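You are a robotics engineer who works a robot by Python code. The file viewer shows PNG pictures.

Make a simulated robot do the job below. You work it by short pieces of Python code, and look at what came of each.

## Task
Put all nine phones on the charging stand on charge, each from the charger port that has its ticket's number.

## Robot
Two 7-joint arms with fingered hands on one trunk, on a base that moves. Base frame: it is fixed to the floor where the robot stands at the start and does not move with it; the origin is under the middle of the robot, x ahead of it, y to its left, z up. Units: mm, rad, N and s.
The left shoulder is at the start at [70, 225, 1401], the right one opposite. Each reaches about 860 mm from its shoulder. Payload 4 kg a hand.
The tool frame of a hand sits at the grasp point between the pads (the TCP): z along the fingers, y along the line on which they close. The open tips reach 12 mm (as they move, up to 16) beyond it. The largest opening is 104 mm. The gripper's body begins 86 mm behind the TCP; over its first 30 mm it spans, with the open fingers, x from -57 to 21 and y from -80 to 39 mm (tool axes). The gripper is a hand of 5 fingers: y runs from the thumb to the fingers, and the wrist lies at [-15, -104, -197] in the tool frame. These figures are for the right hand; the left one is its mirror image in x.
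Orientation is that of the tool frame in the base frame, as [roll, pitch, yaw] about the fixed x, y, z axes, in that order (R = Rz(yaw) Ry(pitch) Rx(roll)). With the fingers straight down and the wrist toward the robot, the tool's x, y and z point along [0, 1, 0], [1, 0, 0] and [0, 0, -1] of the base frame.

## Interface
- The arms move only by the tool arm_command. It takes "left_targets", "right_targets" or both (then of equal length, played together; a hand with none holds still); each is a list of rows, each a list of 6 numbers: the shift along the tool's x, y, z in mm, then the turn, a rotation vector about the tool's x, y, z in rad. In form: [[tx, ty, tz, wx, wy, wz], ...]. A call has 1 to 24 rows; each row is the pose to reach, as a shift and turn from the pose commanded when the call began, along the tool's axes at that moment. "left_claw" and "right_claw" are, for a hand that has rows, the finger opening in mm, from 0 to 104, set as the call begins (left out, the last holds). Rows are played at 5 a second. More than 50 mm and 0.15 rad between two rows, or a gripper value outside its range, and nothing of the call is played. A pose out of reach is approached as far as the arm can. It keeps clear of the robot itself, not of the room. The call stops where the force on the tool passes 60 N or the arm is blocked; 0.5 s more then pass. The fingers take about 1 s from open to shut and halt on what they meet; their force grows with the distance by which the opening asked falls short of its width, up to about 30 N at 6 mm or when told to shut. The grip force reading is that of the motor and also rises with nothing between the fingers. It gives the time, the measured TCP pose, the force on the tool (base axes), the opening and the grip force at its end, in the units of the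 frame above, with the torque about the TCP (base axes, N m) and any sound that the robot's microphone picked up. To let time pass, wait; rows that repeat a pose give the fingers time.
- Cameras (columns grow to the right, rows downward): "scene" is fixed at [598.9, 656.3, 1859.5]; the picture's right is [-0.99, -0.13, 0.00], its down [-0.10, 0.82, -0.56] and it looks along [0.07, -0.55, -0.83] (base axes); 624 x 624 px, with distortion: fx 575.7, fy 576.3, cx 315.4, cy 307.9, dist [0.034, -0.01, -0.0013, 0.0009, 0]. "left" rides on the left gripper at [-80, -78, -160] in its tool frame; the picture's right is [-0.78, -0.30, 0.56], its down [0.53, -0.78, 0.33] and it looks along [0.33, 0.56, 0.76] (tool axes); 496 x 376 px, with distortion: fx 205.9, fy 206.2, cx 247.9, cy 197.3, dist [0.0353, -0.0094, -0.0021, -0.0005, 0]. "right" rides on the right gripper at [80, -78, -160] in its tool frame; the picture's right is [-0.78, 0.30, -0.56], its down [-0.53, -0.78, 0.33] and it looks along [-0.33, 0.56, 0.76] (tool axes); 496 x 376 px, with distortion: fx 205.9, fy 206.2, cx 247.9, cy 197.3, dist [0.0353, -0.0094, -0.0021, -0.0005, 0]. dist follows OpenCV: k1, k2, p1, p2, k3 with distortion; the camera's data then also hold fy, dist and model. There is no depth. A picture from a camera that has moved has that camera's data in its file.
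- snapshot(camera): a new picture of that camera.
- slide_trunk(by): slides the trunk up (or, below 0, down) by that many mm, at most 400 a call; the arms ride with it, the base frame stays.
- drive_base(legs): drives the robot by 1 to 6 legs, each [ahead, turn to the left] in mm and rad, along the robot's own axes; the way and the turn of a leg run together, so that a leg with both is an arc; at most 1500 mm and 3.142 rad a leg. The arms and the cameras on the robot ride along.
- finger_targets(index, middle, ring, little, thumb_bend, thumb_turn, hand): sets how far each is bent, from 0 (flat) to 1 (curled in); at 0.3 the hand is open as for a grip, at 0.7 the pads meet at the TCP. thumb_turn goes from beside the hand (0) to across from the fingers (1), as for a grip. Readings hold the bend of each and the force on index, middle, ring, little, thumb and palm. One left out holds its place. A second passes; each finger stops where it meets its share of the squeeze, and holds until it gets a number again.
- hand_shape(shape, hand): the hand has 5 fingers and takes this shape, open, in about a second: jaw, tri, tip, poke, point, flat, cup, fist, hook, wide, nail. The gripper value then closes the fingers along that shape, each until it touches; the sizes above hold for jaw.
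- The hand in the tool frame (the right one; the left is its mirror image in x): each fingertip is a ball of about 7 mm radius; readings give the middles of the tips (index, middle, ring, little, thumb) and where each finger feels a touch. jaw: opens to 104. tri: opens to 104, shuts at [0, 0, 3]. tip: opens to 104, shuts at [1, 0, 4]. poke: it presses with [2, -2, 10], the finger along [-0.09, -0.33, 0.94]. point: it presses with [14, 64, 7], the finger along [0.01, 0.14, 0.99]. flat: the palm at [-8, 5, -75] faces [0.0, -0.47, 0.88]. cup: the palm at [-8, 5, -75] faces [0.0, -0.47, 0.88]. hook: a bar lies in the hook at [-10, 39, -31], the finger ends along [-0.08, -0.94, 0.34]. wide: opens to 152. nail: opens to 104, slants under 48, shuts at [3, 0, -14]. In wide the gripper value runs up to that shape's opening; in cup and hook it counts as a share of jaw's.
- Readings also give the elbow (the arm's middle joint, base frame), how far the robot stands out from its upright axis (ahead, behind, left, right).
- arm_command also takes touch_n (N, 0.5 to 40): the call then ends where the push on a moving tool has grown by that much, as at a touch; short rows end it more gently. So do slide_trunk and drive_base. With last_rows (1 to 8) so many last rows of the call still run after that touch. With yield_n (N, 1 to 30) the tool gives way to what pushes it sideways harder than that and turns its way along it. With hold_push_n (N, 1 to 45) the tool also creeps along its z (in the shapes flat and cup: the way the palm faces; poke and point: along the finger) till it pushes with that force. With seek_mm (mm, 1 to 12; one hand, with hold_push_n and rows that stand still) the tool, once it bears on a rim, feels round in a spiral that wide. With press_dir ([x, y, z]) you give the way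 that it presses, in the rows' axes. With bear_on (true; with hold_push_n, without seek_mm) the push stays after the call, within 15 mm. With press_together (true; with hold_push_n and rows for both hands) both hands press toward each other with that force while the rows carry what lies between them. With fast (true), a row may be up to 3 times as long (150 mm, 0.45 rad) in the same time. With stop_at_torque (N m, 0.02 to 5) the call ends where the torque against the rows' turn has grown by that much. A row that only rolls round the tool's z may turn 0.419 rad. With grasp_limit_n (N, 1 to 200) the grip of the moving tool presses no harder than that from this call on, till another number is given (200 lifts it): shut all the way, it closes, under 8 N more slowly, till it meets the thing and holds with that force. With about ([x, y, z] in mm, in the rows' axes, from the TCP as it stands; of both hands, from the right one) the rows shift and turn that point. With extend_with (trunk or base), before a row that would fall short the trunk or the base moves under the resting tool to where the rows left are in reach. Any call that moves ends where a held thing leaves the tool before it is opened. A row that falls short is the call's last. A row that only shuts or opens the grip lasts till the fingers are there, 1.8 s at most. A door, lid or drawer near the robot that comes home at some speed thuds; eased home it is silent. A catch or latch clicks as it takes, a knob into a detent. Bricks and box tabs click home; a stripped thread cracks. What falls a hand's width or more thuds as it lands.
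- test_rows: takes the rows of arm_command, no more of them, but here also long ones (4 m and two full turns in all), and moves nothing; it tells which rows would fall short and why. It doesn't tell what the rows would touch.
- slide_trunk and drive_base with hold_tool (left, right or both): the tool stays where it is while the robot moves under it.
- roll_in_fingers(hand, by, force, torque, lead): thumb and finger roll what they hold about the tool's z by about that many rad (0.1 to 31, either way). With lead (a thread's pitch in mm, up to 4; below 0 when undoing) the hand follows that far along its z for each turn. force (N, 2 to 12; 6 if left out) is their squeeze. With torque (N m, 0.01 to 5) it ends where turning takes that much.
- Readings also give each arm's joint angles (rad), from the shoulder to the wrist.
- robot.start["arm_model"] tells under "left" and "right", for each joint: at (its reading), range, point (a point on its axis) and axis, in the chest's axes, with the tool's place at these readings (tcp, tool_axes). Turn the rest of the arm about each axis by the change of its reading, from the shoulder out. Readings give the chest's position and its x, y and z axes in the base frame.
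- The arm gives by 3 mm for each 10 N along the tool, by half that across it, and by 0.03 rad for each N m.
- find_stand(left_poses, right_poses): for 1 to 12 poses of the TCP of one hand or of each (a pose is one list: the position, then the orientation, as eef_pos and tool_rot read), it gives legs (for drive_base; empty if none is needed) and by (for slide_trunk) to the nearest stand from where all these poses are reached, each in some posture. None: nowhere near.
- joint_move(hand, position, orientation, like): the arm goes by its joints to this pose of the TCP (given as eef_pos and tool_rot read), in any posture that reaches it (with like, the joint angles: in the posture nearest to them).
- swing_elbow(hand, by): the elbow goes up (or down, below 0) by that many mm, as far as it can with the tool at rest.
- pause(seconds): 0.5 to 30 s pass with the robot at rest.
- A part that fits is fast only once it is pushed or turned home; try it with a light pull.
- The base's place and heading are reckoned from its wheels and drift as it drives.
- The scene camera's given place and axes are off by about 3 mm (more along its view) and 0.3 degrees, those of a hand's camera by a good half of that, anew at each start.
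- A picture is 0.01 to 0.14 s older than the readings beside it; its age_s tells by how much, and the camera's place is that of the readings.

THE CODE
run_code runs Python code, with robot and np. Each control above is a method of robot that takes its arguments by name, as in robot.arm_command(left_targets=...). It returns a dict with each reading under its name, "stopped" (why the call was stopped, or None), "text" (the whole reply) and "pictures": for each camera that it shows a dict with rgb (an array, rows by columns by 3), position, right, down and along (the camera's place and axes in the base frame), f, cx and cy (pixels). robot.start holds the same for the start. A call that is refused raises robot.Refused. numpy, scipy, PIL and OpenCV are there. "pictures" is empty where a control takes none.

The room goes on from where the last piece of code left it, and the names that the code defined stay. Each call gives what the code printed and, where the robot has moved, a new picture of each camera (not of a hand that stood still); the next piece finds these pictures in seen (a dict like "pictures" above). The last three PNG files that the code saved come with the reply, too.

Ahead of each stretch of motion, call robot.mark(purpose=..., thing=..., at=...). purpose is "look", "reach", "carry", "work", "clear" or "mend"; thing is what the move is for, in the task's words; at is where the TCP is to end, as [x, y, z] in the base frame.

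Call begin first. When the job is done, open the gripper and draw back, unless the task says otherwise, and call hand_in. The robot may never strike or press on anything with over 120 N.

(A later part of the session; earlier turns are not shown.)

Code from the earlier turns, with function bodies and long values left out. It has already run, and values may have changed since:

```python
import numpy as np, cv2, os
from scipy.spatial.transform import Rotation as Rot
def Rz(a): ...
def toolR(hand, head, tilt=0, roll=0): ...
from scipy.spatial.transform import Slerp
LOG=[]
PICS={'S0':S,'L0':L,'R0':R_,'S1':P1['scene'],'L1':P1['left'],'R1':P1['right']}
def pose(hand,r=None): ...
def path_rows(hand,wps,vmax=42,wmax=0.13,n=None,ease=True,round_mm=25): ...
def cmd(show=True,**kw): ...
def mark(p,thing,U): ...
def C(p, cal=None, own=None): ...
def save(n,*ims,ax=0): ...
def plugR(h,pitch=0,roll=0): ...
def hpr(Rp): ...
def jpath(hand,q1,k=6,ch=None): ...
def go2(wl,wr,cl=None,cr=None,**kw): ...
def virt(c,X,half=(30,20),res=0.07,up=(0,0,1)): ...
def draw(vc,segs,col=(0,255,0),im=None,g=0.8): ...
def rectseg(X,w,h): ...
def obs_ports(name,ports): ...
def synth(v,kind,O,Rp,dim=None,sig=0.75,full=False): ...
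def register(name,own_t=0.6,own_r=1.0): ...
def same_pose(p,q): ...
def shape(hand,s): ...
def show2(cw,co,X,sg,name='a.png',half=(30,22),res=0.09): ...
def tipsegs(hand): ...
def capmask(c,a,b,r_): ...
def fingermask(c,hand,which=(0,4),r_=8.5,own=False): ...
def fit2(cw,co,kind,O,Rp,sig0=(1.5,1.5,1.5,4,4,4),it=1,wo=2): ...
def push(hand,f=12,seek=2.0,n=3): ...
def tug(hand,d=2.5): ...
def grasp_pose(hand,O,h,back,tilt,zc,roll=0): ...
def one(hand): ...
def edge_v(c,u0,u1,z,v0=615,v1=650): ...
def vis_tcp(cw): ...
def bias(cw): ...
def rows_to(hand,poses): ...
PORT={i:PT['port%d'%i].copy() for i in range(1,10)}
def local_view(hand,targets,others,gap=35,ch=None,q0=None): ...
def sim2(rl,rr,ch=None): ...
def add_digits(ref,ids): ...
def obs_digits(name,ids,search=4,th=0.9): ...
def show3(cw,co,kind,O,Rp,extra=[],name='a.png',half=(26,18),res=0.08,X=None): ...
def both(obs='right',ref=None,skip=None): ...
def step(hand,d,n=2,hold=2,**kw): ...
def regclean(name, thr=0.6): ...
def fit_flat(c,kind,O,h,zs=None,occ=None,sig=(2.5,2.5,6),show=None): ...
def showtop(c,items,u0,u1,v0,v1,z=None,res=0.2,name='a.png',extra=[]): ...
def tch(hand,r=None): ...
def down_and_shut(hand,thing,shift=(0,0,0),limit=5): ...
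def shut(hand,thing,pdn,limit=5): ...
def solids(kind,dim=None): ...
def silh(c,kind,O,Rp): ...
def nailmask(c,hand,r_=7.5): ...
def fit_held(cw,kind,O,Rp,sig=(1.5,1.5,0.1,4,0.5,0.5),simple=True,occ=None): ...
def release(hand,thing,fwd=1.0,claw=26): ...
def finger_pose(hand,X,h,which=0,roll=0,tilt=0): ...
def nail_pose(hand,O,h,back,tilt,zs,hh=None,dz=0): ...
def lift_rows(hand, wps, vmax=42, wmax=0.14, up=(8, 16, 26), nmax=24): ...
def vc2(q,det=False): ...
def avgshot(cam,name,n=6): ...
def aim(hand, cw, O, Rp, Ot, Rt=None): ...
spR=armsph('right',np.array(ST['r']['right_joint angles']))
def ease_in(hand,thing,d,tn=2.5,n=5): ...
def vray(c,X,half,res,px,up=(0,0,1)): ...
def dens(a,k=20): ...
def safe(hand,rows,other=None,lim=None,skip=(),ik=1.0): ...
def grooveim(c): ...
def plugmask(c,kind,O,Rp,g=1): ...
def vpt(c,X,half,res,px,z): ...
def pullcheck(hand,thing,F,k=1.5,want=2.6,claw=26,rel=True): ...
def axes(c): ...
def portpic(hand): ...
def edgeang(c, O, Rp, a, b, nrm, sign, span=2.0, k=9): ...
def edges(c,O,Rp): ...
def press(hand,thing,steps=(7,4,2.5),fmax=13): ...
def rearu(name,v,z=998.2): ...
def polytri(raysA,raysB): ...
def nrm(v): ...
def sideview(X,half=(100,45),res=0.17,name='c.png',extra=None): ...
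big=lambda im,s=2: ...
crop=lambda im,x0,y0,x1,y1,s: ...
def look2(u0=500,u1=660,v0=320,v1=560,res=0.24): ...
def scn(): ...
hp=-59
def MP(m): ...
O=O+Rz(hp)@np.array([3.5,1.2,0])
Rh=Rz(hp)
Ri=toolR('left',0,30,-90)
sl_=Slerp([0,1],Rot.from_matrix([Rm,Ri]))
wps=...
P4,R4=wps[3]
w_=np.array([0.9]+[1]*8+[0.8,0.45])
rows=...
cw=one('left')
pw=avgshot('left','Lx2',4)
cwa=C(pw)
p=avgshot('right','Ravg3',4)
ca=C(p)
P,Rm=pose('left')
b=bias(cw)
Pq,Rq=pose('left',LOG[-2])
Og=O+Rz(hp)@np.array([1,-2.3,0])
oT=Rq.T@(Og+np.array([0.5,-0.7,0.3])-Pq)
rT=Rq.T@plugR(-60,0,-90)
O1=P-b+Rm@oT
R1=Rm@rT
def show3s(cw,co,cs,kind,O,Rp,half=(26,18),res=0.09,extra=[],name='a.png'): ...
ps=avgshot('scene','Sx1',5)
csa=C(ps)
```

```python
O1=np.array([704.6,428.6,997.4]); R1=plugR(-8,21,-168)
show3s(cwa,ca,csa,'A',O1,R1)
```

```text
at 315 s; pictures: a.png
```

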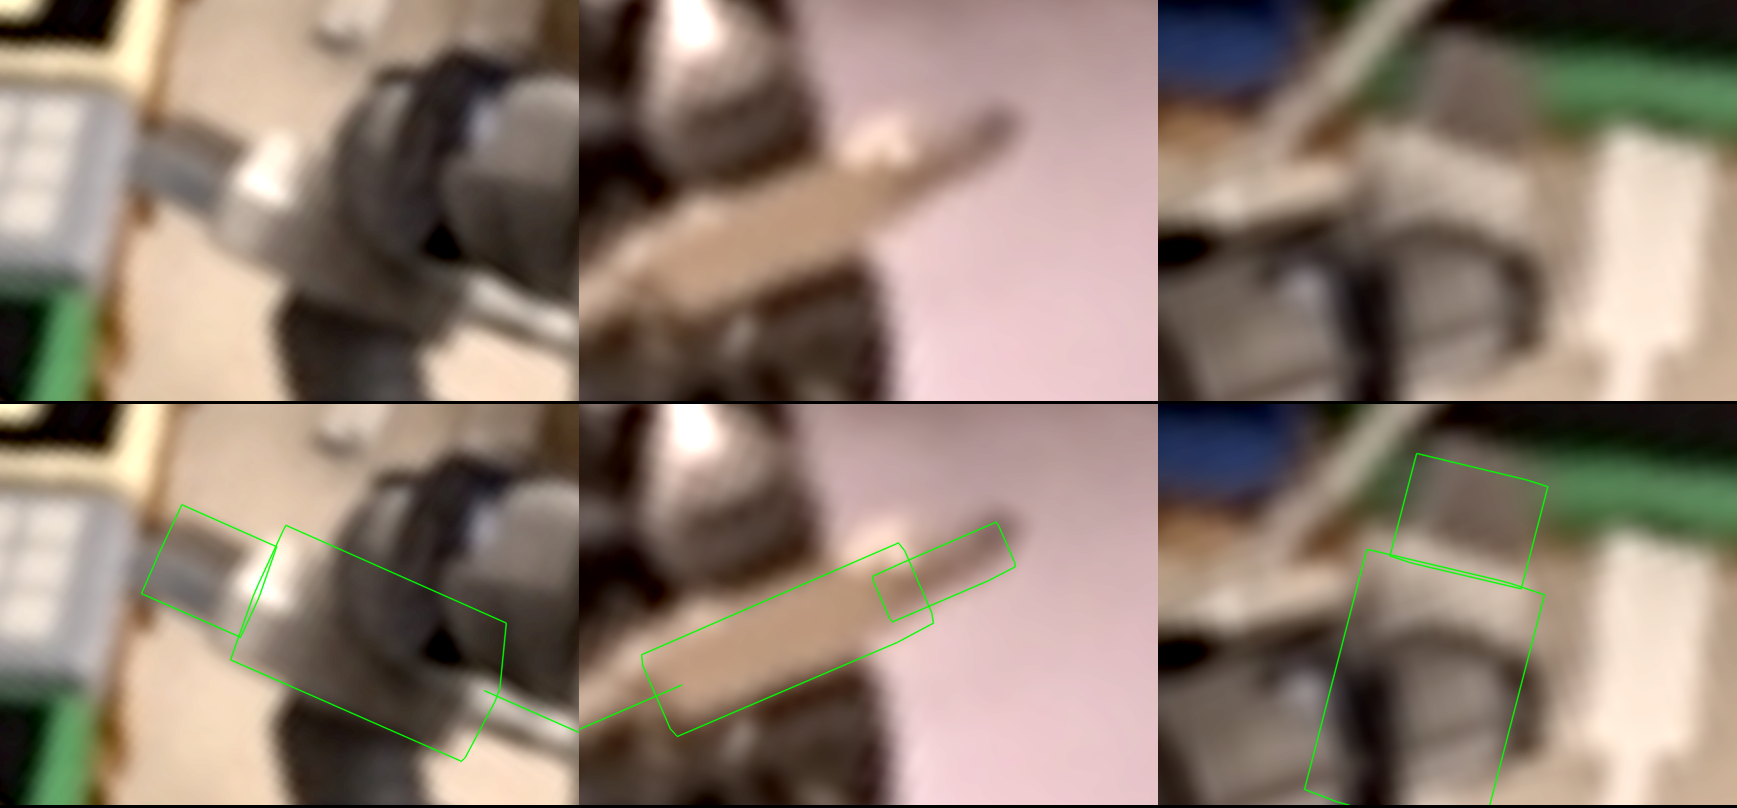

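```python
O1=np.array([705.8,429,997.9]); R1=plugR(-8,22.5,-169); Rt=plugR(0,0,-180)
P,Rm=pose('left'); INHt=(Rm.T@(O1+b-P),Rm.T@R1)
T,RT=aim('left',cw,O1,R1,np.array(PORT[2])+[-22,0,0.5],Rt); print(T.round(1),(RT).round(2))
sl_=Slerp([0,1],Rot.from_matrix([Rm,RT]))
mark('carry','USB-A end of the cable of phone 2',T)
rows=path_rows('left',[((P+T)/2+[0,0,12],sl_(0.85).as_matrix()),(T,RT)],vmax=14,wmax=0.1)
r=cmd(left_targets=safe('left',rows,spR),touch_n=4); print(tch('left'))
def look3(kind='A',n=4,hand='left'):
    global cw,cwa,ca,csa,b
    cw=one(hand); pw=avgshot(hand,'Lx2',n); pw['own']=PICS[cw['name']]['own']; cwa=C(pw)
    p=avgshot('right','Ravg3',n); p['own']=PICS['R50']['own']; ca=C(p); csa=C(avgshot('scene','Sx1',n+1))
    b=bias(cw); P,Rm=pose(hand); O=P-b+Rm@INHt[0]; R=Rm@INHt[1]; print('bias',b.round(1),'pred',O.round(1),hpr(R).round(1)); return O,R
O1,R1=look3()
show3s(cwa,ca,csa,'A',O1,R1,half=(34,22),res=0.115,extra=rectseg(np.array(PORT[2]),12.5,5))
```

```text
[788.2 442.3 995.2] [[-0.88 -0.25  0.4 ]
 [-0.43  0.08 -0.9 ]
 [ 0.19 -0.96 -0.18]]
left 9 rows; q [ 0.88  0.61 -1.31  1.34  1.76 -0.81  2.33] {'stand': (34.6, 8), 'charger': (24.1, 8), 'ikerr': (-0.2, 8)}
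t 319.1 stopped None
  left P [789.2 443.6 994.6] h/t/r [ 72.9 -48.1 -74.9] F [-1.8 -0.  -0.1] w 0.7 g 8.5 tips [-0.9, 6.9, 4.1] [2.0, -10.3, 3.0] ff [10.1, 0.0, 0.0, 0.0, 9.9, 0.0] elb [ 465.  754. 1228.] q [ 0.88  0.62 -1.3   1.34  1.76 -0.82  2.32]
  >> left joints allow a turn about the tool's z of: [3.142, -1.222]
{0: [0.1, 2.8, 3.7], 4: [1.2, -5.0, 2.9]}
L138 own [-0.29 -0.76 -0.83  0.92  2.22 -0.62] rms px 0.31
bias [ 1.2 -1.1 -0.6] pred [804.4 436.8 994.9] [ -0.2   0.1 179.8]
at 319 s; pictures: scene, left, a.png
```

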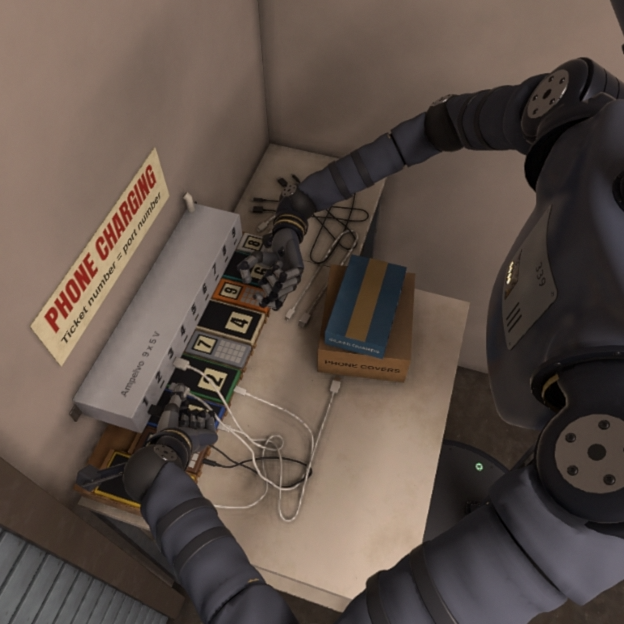

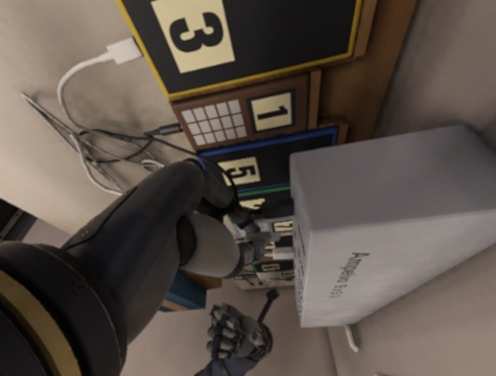

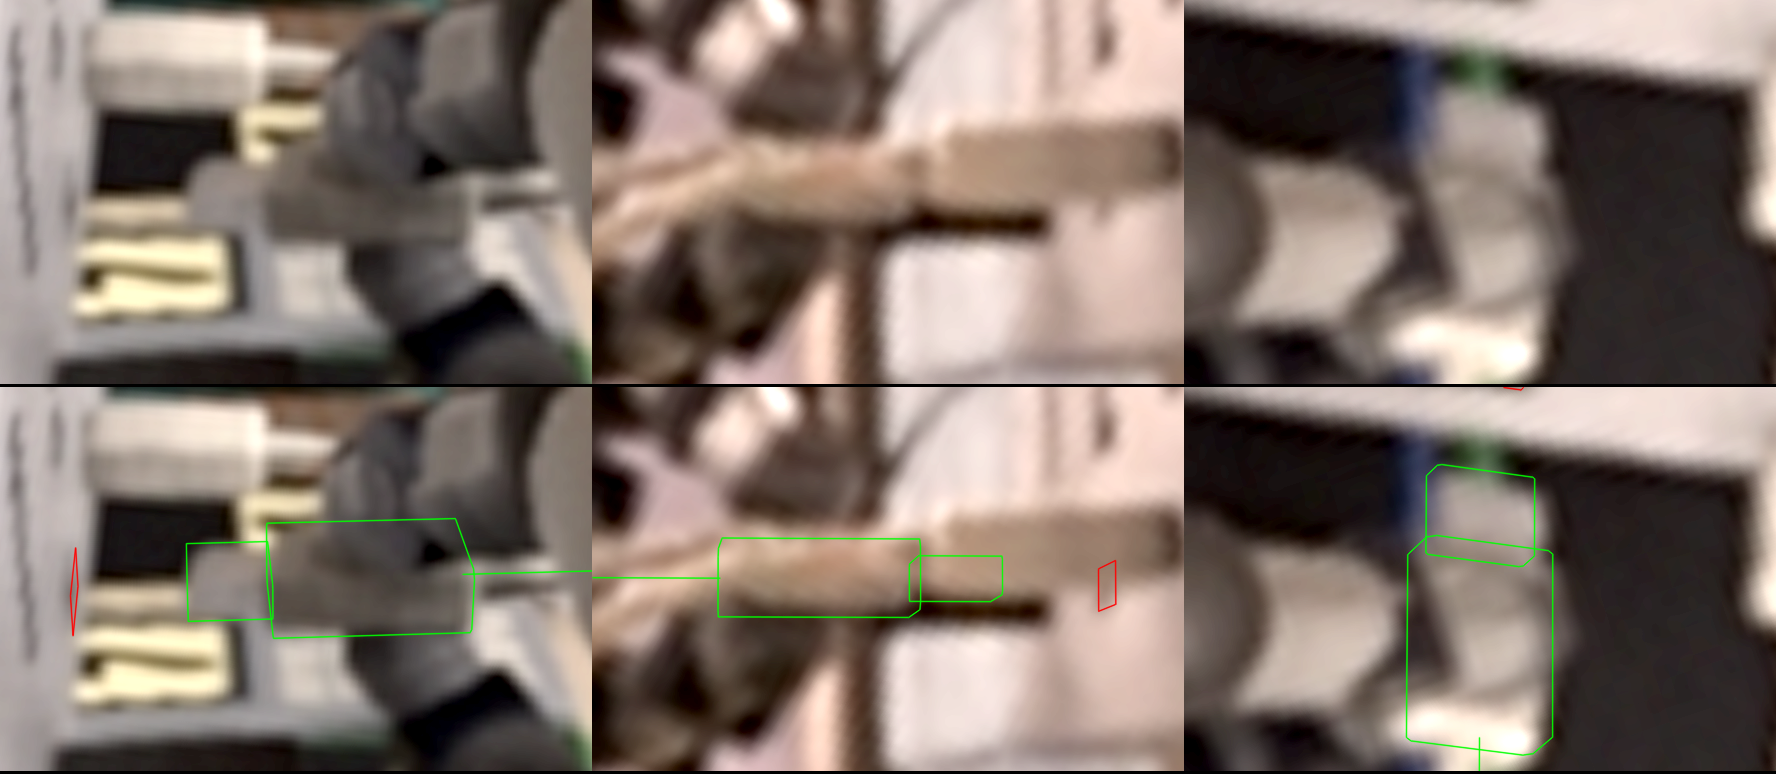

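```python
csa=C(avgshot('scene','Sx1',10))
O1=np.array([804.5,436.4,994.8]); R1=plugR(-4.5,2,-180)
X=np.array([812,420,994.]); v=virt(csa,X,(50,28),0.1,up=(1,0,0))
im=draw(v,silh(csa,'A',O1,R1)); im=draw(v,silh(csa,'A',np.array(PORT[3]),plugR(-4)),(0,255,255),im); im=draw(v,rectseg(np.array(PORT[2]),12.5,5),(255,0,0),im)
save('b.png',draw(v,[]),im)
X=O1+[2,0,0]; v=virt(cwa,X,(28,20),0.06); im=draw(v,silh(cwa,'A',O1,R1)); im=draw(v,silh(cwa,'A',np.array(PORT[3]),plugR(-4)),(0,255,255),im); im=draw(v,rectseg(np.array(PORT[2]),12.5,5),(255,0,0),im)
save('a.png',draw(v,[]),im,ax=1); print(cwa['position'].round(0))
```

```text
[ 814.  615. 1082.]
at 319 s; pictures: b.png, a.png
```

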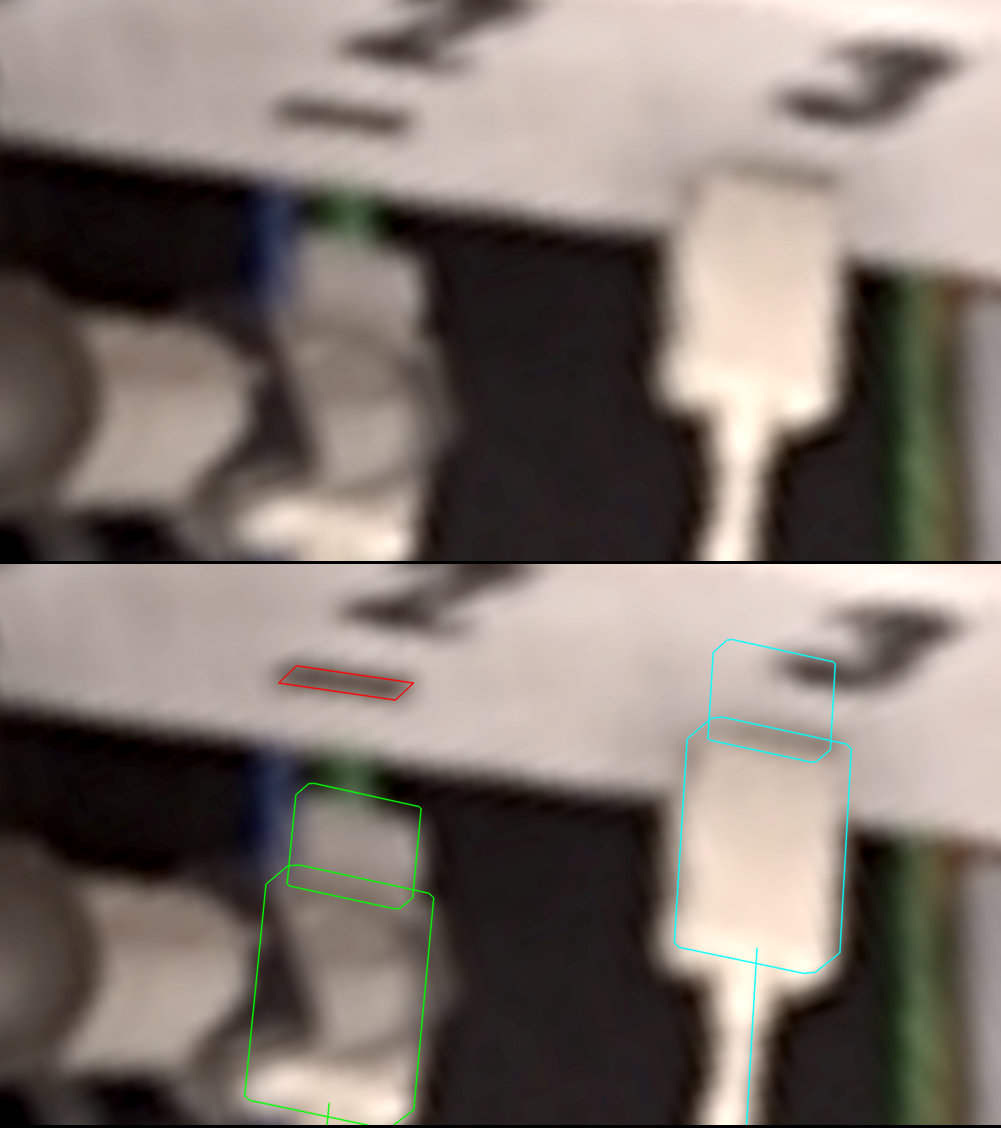

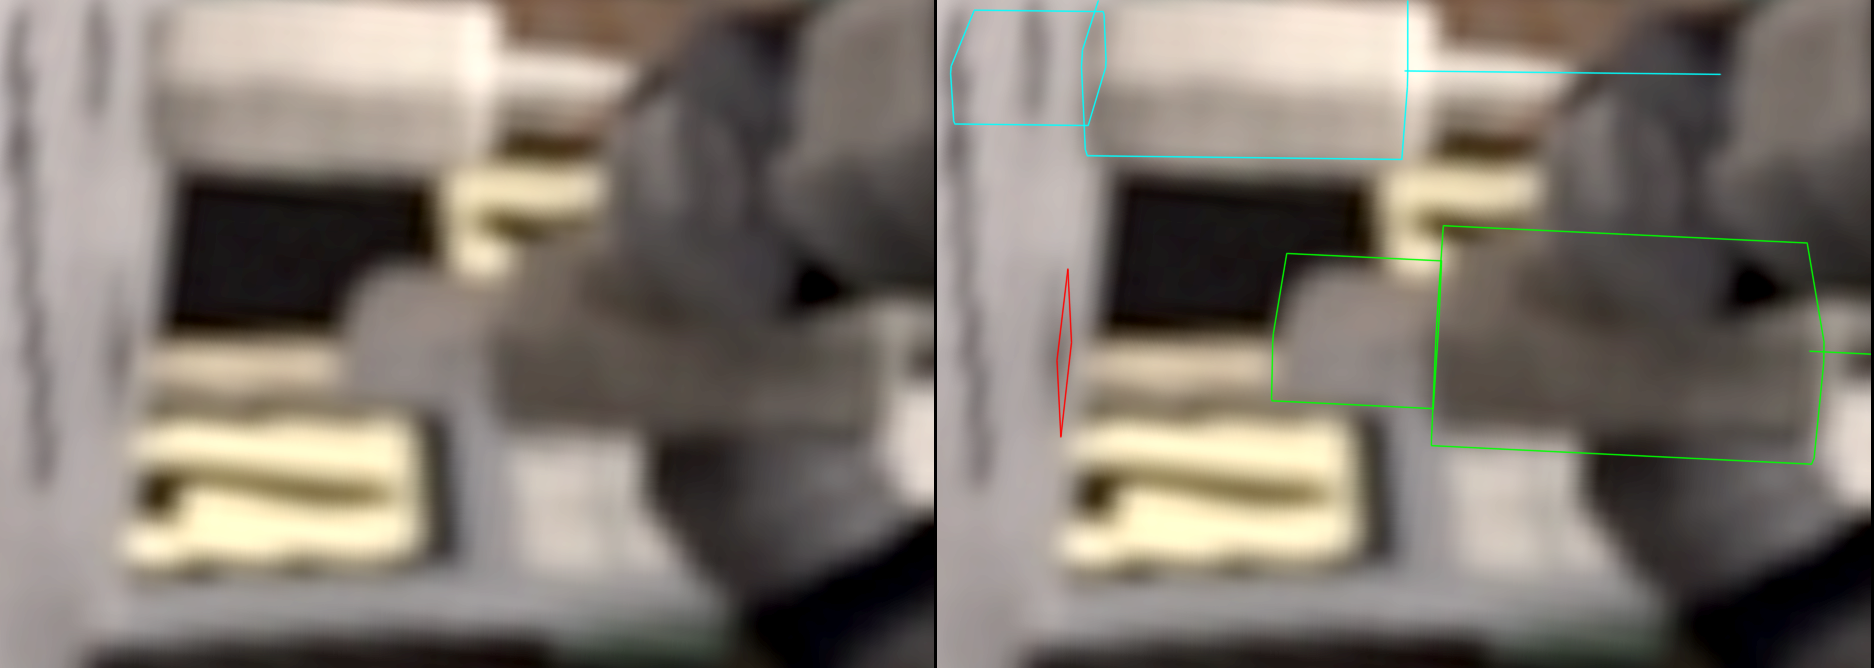

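```python
O1=np.array([804.4,436.2,994.8]); R1=plugR(-4,0.5,-174)
P,Rm=pose('left'); INHt=(Rm.T@(O1+b-P),Rm.T@R1)
T,RT=aim('left',cw,O1,R1,np.array(PORT[2])+[-13,0.2,0],Rt)
rows=path_rows('left',[(T,RT)],n=3)
r=cmd(left_targets=safe('left',rows,spR),touch_n=3); print(tch('left'))
O1,R1=look3(n=6)
def showport(i,O1,R1,kind='A'):
    X=(O1+np.array(PORT[i]))/2; v=virt(csa,X,(28,20),0.06,up=(1,0,0))
    im=draw(v,silh(csa,kind,O1,R1)); im=draw(v,rectseg(np.array(PORT[i]),12.5,5),(255,0,0),im); a=[draw(v,[])]; b_=[im]
    v=virt(cwa,O1+[2,0,0],(28,20),0.06); im=draw(v,silh(cwa,kind,O1,R1)); im=draw(v,rectseg(np.array(PORT[i]),12.5,5),(255,0,0),im); a.append(draw(v,[])); b_.append(im)
    save('a.png',np.concatenate(a,1),np.concatenate(b_,1))
showport(2,O1,R1)
```

```text
left 3 rows; q [ 0.82  0.6  -1.24  1.28  1.86 -0.78  2.25] {'stand': (29.2, 2), 'charger': (14.8, 2), 'ikerr': (-0.2, 2)}
t 320.1 stopped None
  left P [797.4 444.4 993.5] h/t/r [ 98.9 -70.5 -74.7] F [-1.7 -0.6  0.1] w 0.0 g 8.5 tips [-0.6, 7.3, 5.0] [2.0, -10.3, 3.0] ff [9.5, 0.0, 0.1, 0.0, 9.3, 0.1] elb [ 456.  752. 1212.] q [ 0.82  0.6  -1.24  1.3   1.85 -0.78  2.26]
  >> left joints allow a turn about the tool's z of: [2.967, -1.047]
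{0: [-0.5, 2.8, 4.0], 4: [1.0, -5.0, 4.3]}
L139 own [-0.84 -0.46 -0.6   0.92 -0.14  0.25] rms px 0.28
bias [ 1.2 -0.7  0.3] pred [813.2 437.8 993.4] [   0.3    0.  -179.8]
at 320 s; pictures: scene, left, a.png
```

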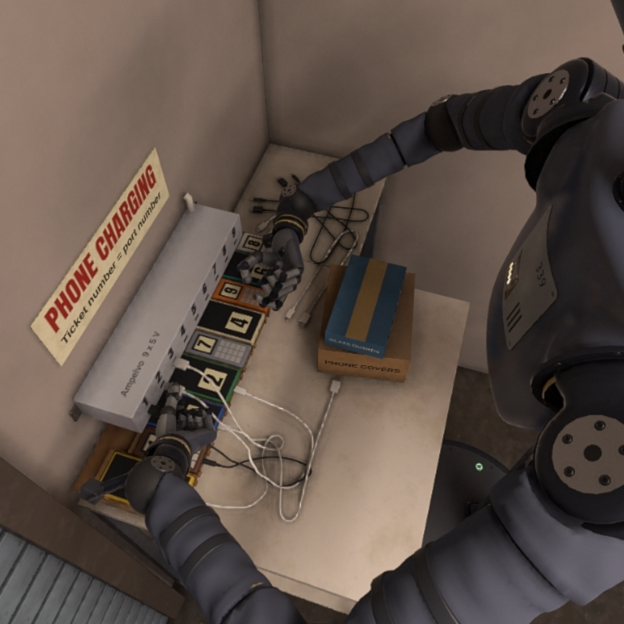

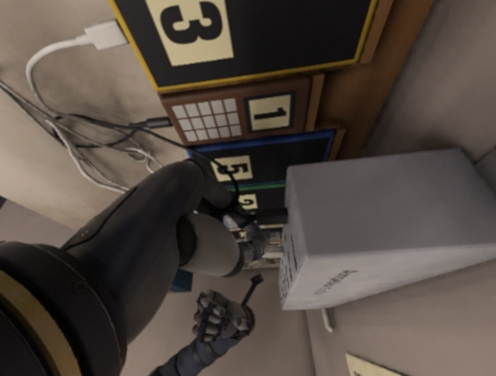

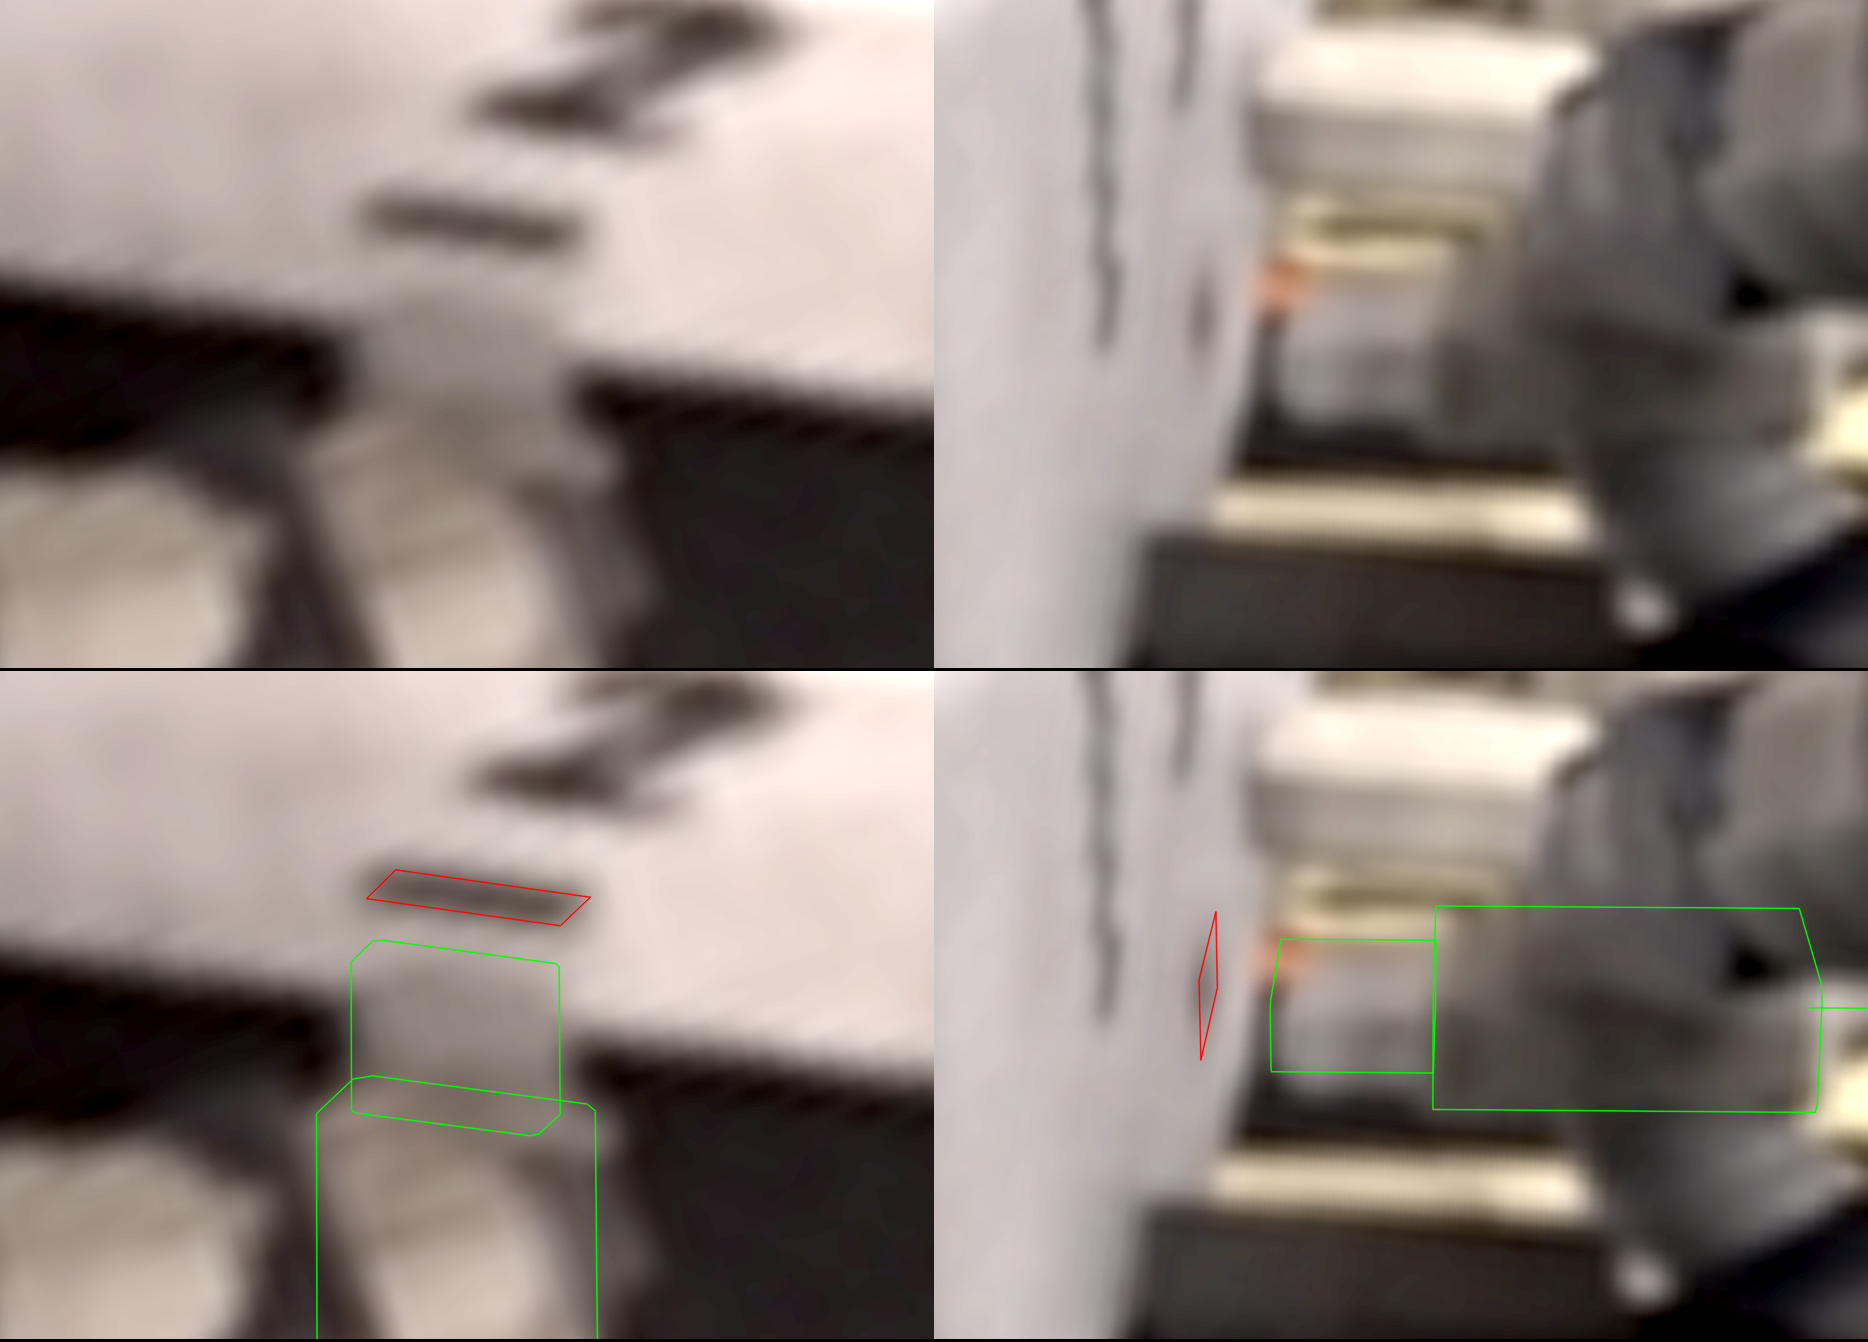

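```python
O1=np.array([813.0,437.3,992.8]); R1=plugR(0,-2.5,-180)
P,Rm=pose('left'); INHt=(Rm.T@(O1+b-P),Rm.T@R1)
T,RT=aim('left',cw,O1,R1,np.array(PORT[2])+[-12,0.2,0.1],Rt); print((T-P).round(1))
mark('work','USB-A end of the cable of phone 2 into port 2',T+[12,0,0])
rows=rows_to('left',[(T,RT)]+[(T+[d,0,0],RT) for d in (1.5,3.5,5.5,7.5,9,9)])
r=cmd(left_targets=rows,touch_n=2.5); print(tch('left'),(pose('left')[0]-T).round(1))
O1,R1=look3(n=5); showport(2,O1,R1)
```

```text
[ 1.8 -0.4  0.8]
t 321.7 stopped stopped in row 5 (left hand): the force on the tool changed by as much as was asked; the commanded pose now lies on the row's line, as far along as the tool got
  left P [801.4 441.6 995.2] h/t/r [101.4 -73.1 -76.8] F [-2.3 -0.  -1.8] w 0.0 g 15.5 tips [-0.6, 7.3, 5.0] [2.3, -9.1, 3.3] ff [16.3, 0.1, 0.1, 0.0, 16.2, 0.0] elb [ 458.  747. 1206.] q [ 0.81  0.59 -1.22  1.29  1.84 -0.75  2.23]
  >> left joints allow a turn about the tool's z of: [2.793, -1.047] | stopped in row 5 (left hand): the force on the tool changed by as much as was asked; the commanded pose now lies on the row's line, as far along as the tool got
{0: [0.1, 3.1, 3.8], 4: [0.7, -4.5, 2.8]} [ 2.2 -2.4  0.9]
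L140 own [-0.11 -0.97 -1.06  0.59  0.67  0.11] rms px 0.30
bias [-0.3 -1.9  0.8] pred [818.5 435.8 994.7] [  0.1  -0.3 179.8]
at 322 s; pictures: scene, left, a.png
```

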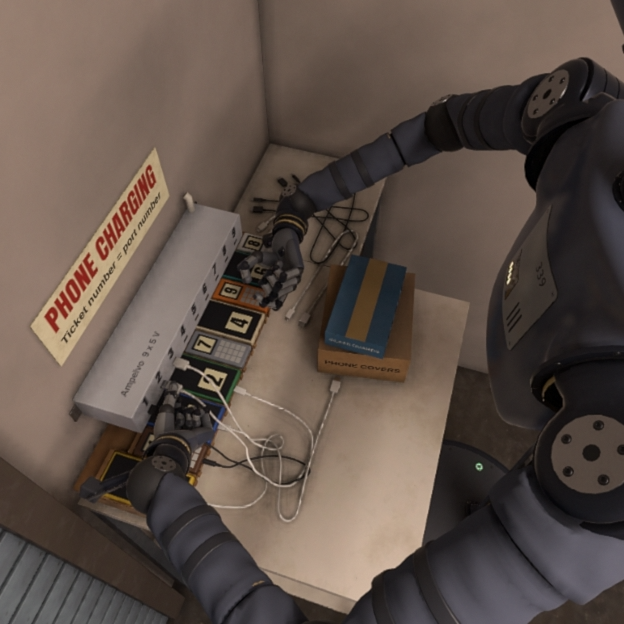

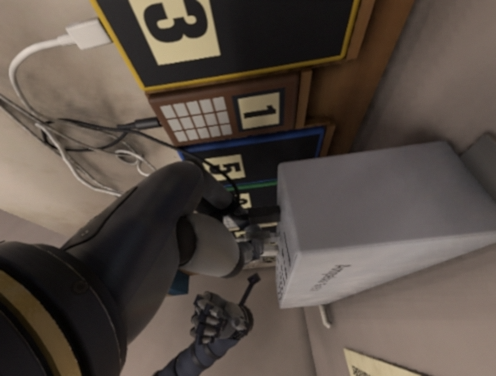

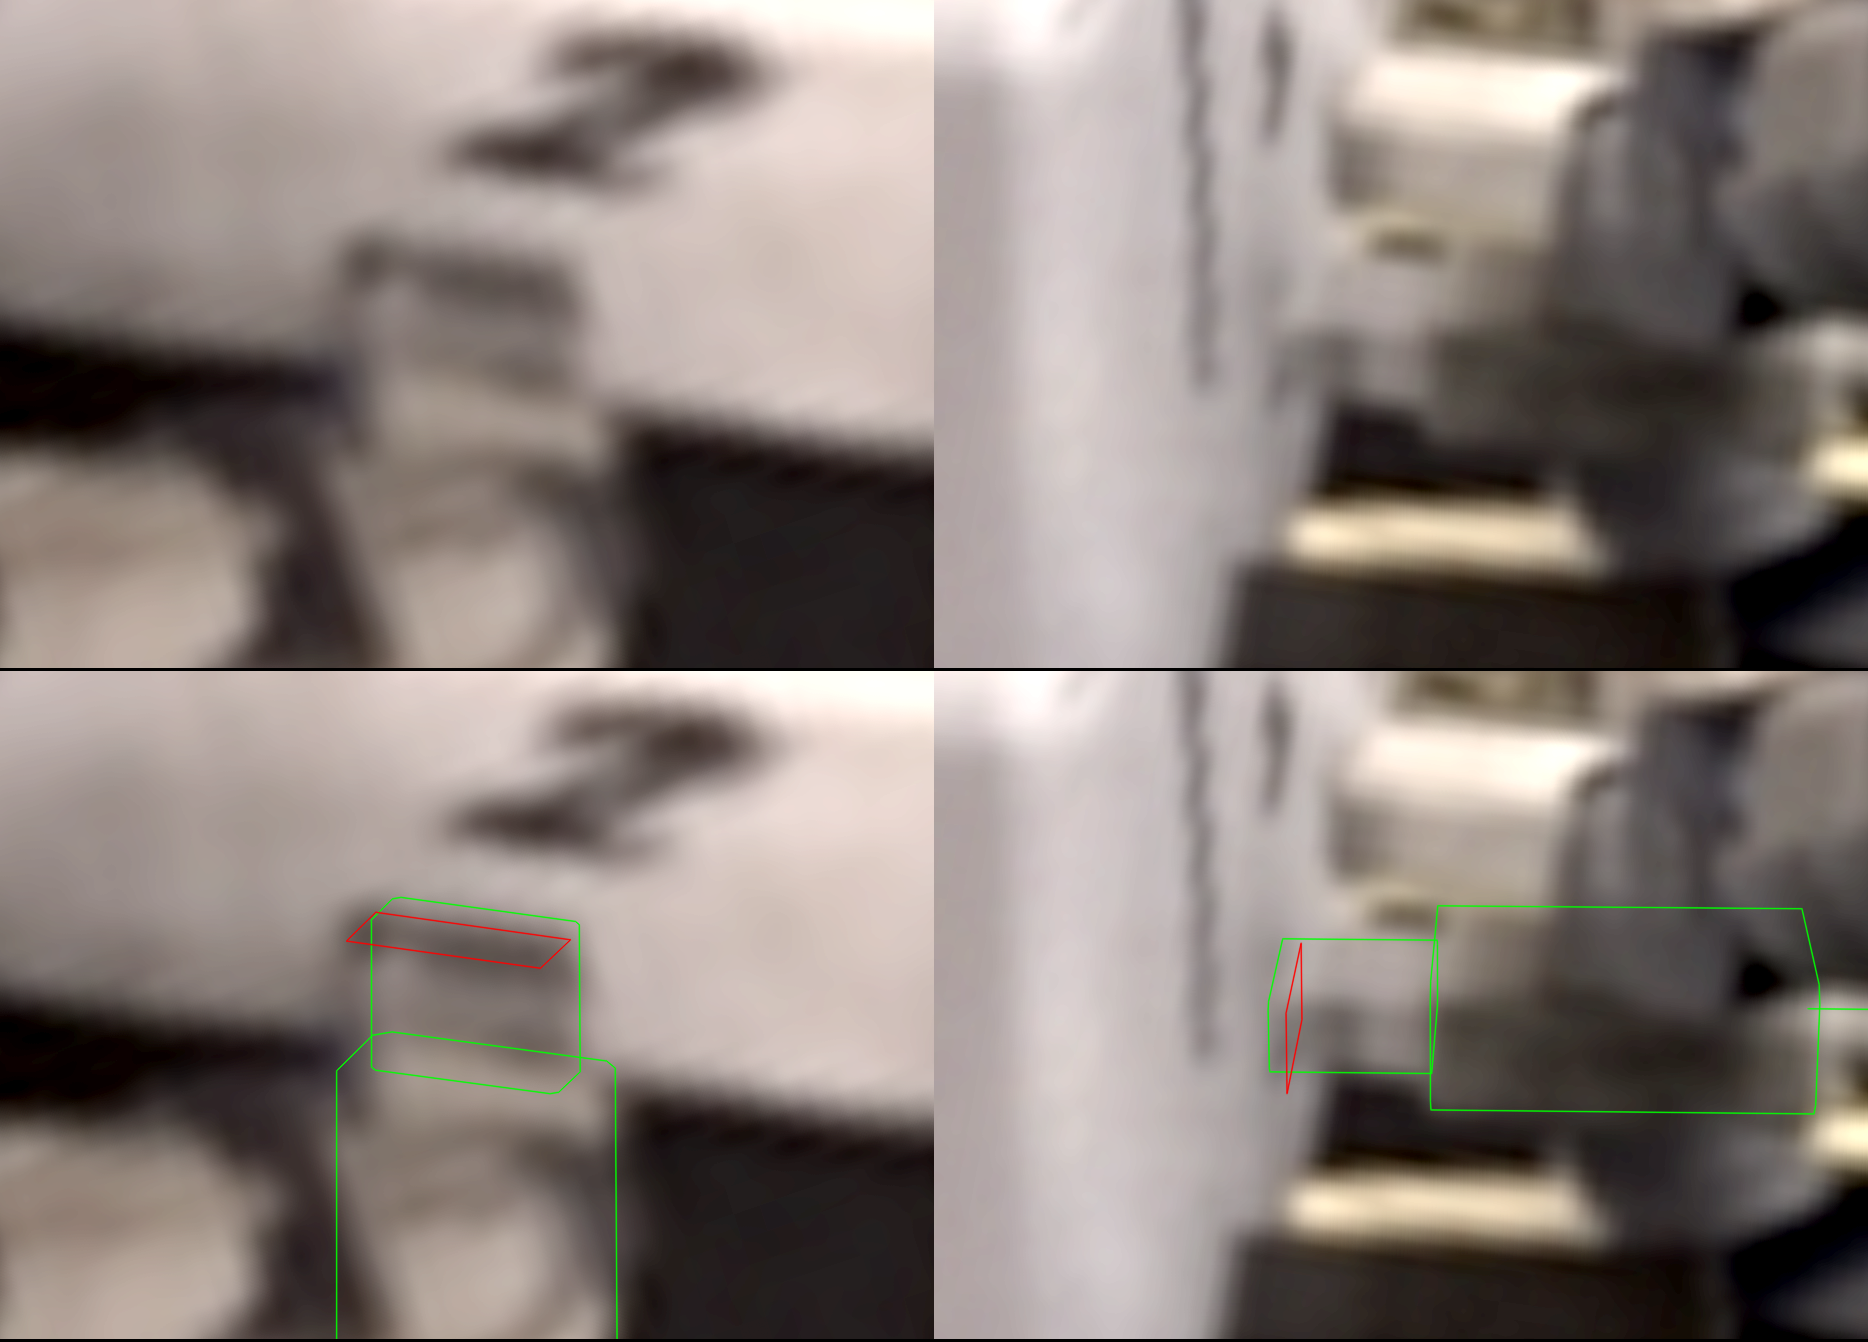

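```python
P,Rm=pose('left')
rows=rows_to('left',[(P+d,Rm) for d in ([-0.8,0.9,-0.2],[-0.5,1.7,-0.5],[1,1.7,-0.5],[2.5,1.7,-0.5],[4,1.7,-0.5],[5,1.7,-0.5],[5,1.7,-0.5])])
r=cmd(left_targets=rows,touch_n=2.5); print(tch('left'),(pose('left')[0]-P).round(1))
O1,R1=look3(n=5); showport(2,O1,R1)
```

```text
t 323.5 stopped stopped in row 6 (left hand): the force on the tool changed by as much as was asked; the commanded pose now lies on the row's line, as far along as the tool got
  left P [802.6 442.7 994.3] h/t/r [101.1 -72.7 -76.9] F [-2.5  0.  -1.3] w 0.0 g 14.2 tips [-2.0, 7.4, 4.9] [3.4, -8.5, 3.1] ff [14.6, 0.0, 0.0, 0.0, 14.5, 0.1] elb [ 457.  748. 1208.] q [ 0.81  0.59 -1.22  1.28  1.85 -0.76  2.22]
  >> left joints allow a turn about the tool's z of: [2.793, -1.047] | stopped in row 6 (left hand): the force on the tool changed by as much as was asked; the commanded pose now lies on the row's line, as far along as the tool got
{0: [0.3, 3.8, 4.1], 4: [1.2, -3.6, 2.4]} [ 1.2  1.  -0.9]
L141 own [ 0.4  -0.49 -1.86 -0.36  0.04  0.57] rms px 0.32
bias [ 0.  -2.5  0.2] pred [819.4 437.4 994.4] [  0.   -0.3 179.8]
at 324 s; pictures: scene, a.png
```

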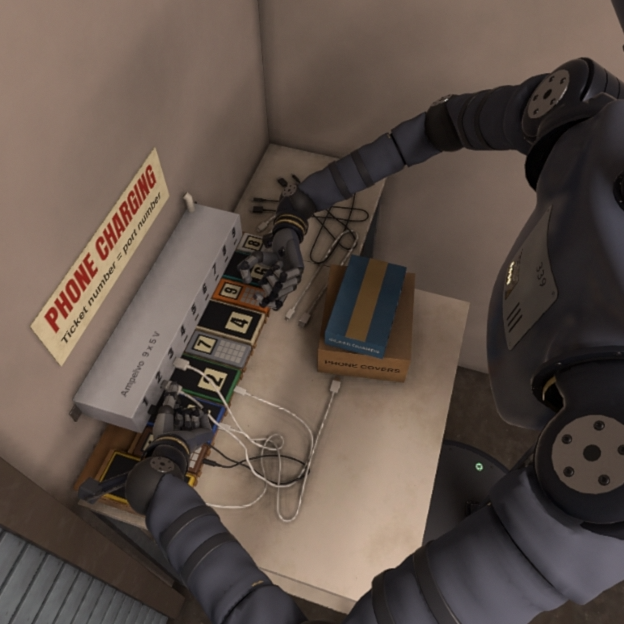

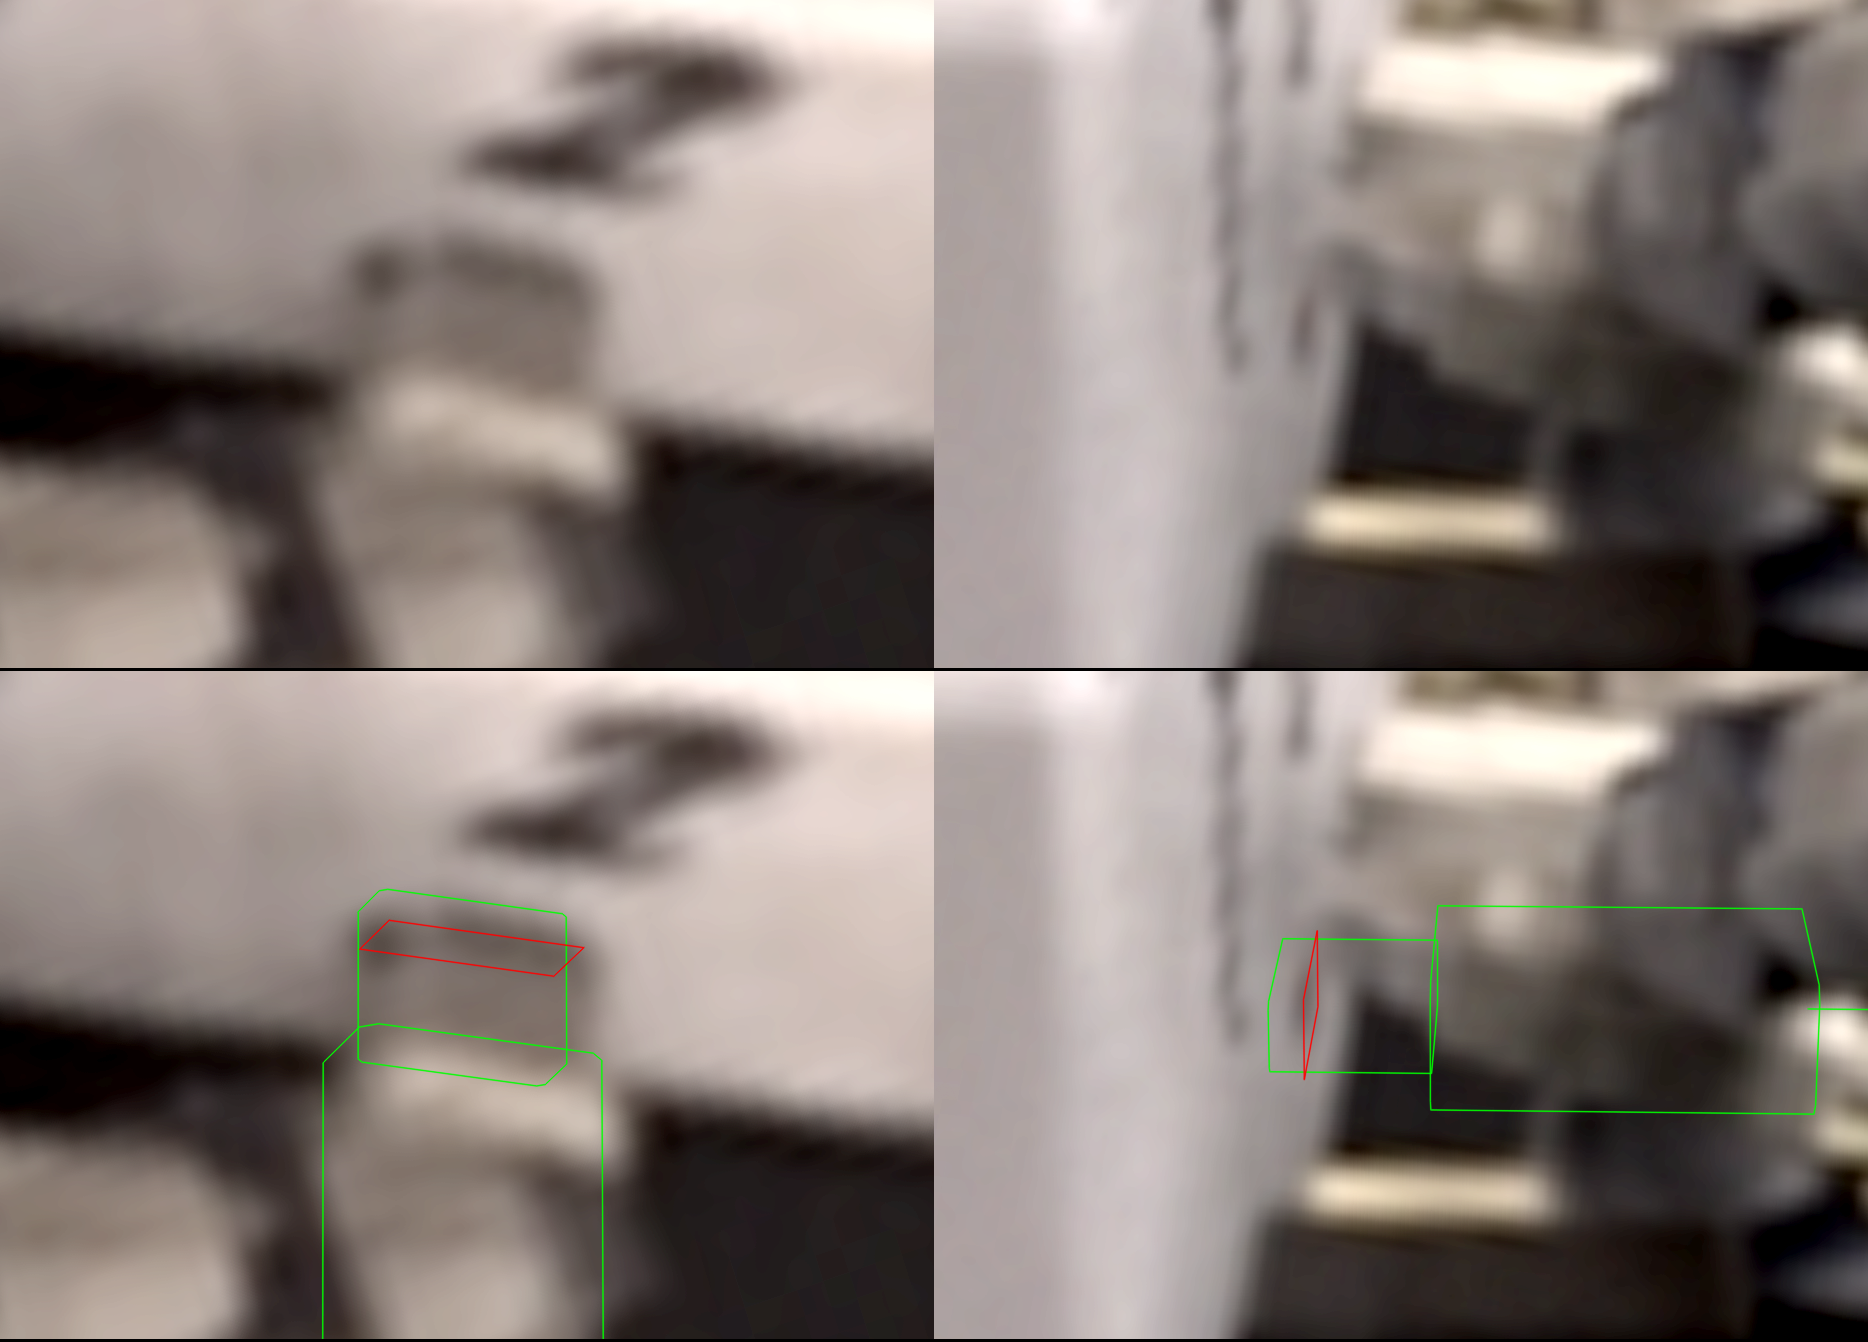

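```python
P,Rm=pose('left'); mark('mend','USB-A end of the cable of phone 2: back off the rim',P+[-5,0,0])
rows=rows_to('left',[(P+d,Rm) for d in ([-2,0,0],[-4.5,0,0],[-5.5,0,0],[-5.5,0,0])])
r=cmd(left_targets=rows,grasp_limit_n=8); print(tch('left'),(pose('left')[0]-P).round(1))
O1,R1=look3(n=5); showport(2,O1,R1)
v=virt(ca,O1+[-3,0,0],(34,22),0.08); save('b.png',draw(v,[]),draw(v,tipsegs('left'),(255,0,0),draw(v,silh(ca,'A',O1,R1))),ax=1)
```

```text
t 325.0 stopped None
  left P [799.3 445.5 994.4] h/t/r [101.3 -73.1 -76.8] F [-0.6  0.3 -0.9] w 0.0 g 3.8 tips [-1.7, 4.8, 3.6] [4.7, -12.0, 3.9] ff [8.2, 0.0, 0.0, 0.0, 8.0, 0.1] elb [ 455.  752. 1206.] q [ 0.8   0.61 -1.22  1.3   1.84 -0.75  2.23]
  >> left joints allow a turn about the tool's z of: [2.793, -1.047]
{0: [-0.8, 1.4, 3.9], 4: [2.6, -6.5, 4.0]} [-3.3  2.8  0.1]
L142 own [-0.6   0.06 -0.3   0.73  1.46 -0.66] rms px 0.57
bias [1.7 0.1 0.7] pred [814.4 437.6 994. ] [ -0.   -0.3 179.8]
at 325 s; pictures: scene, left, a.png, b.png
```

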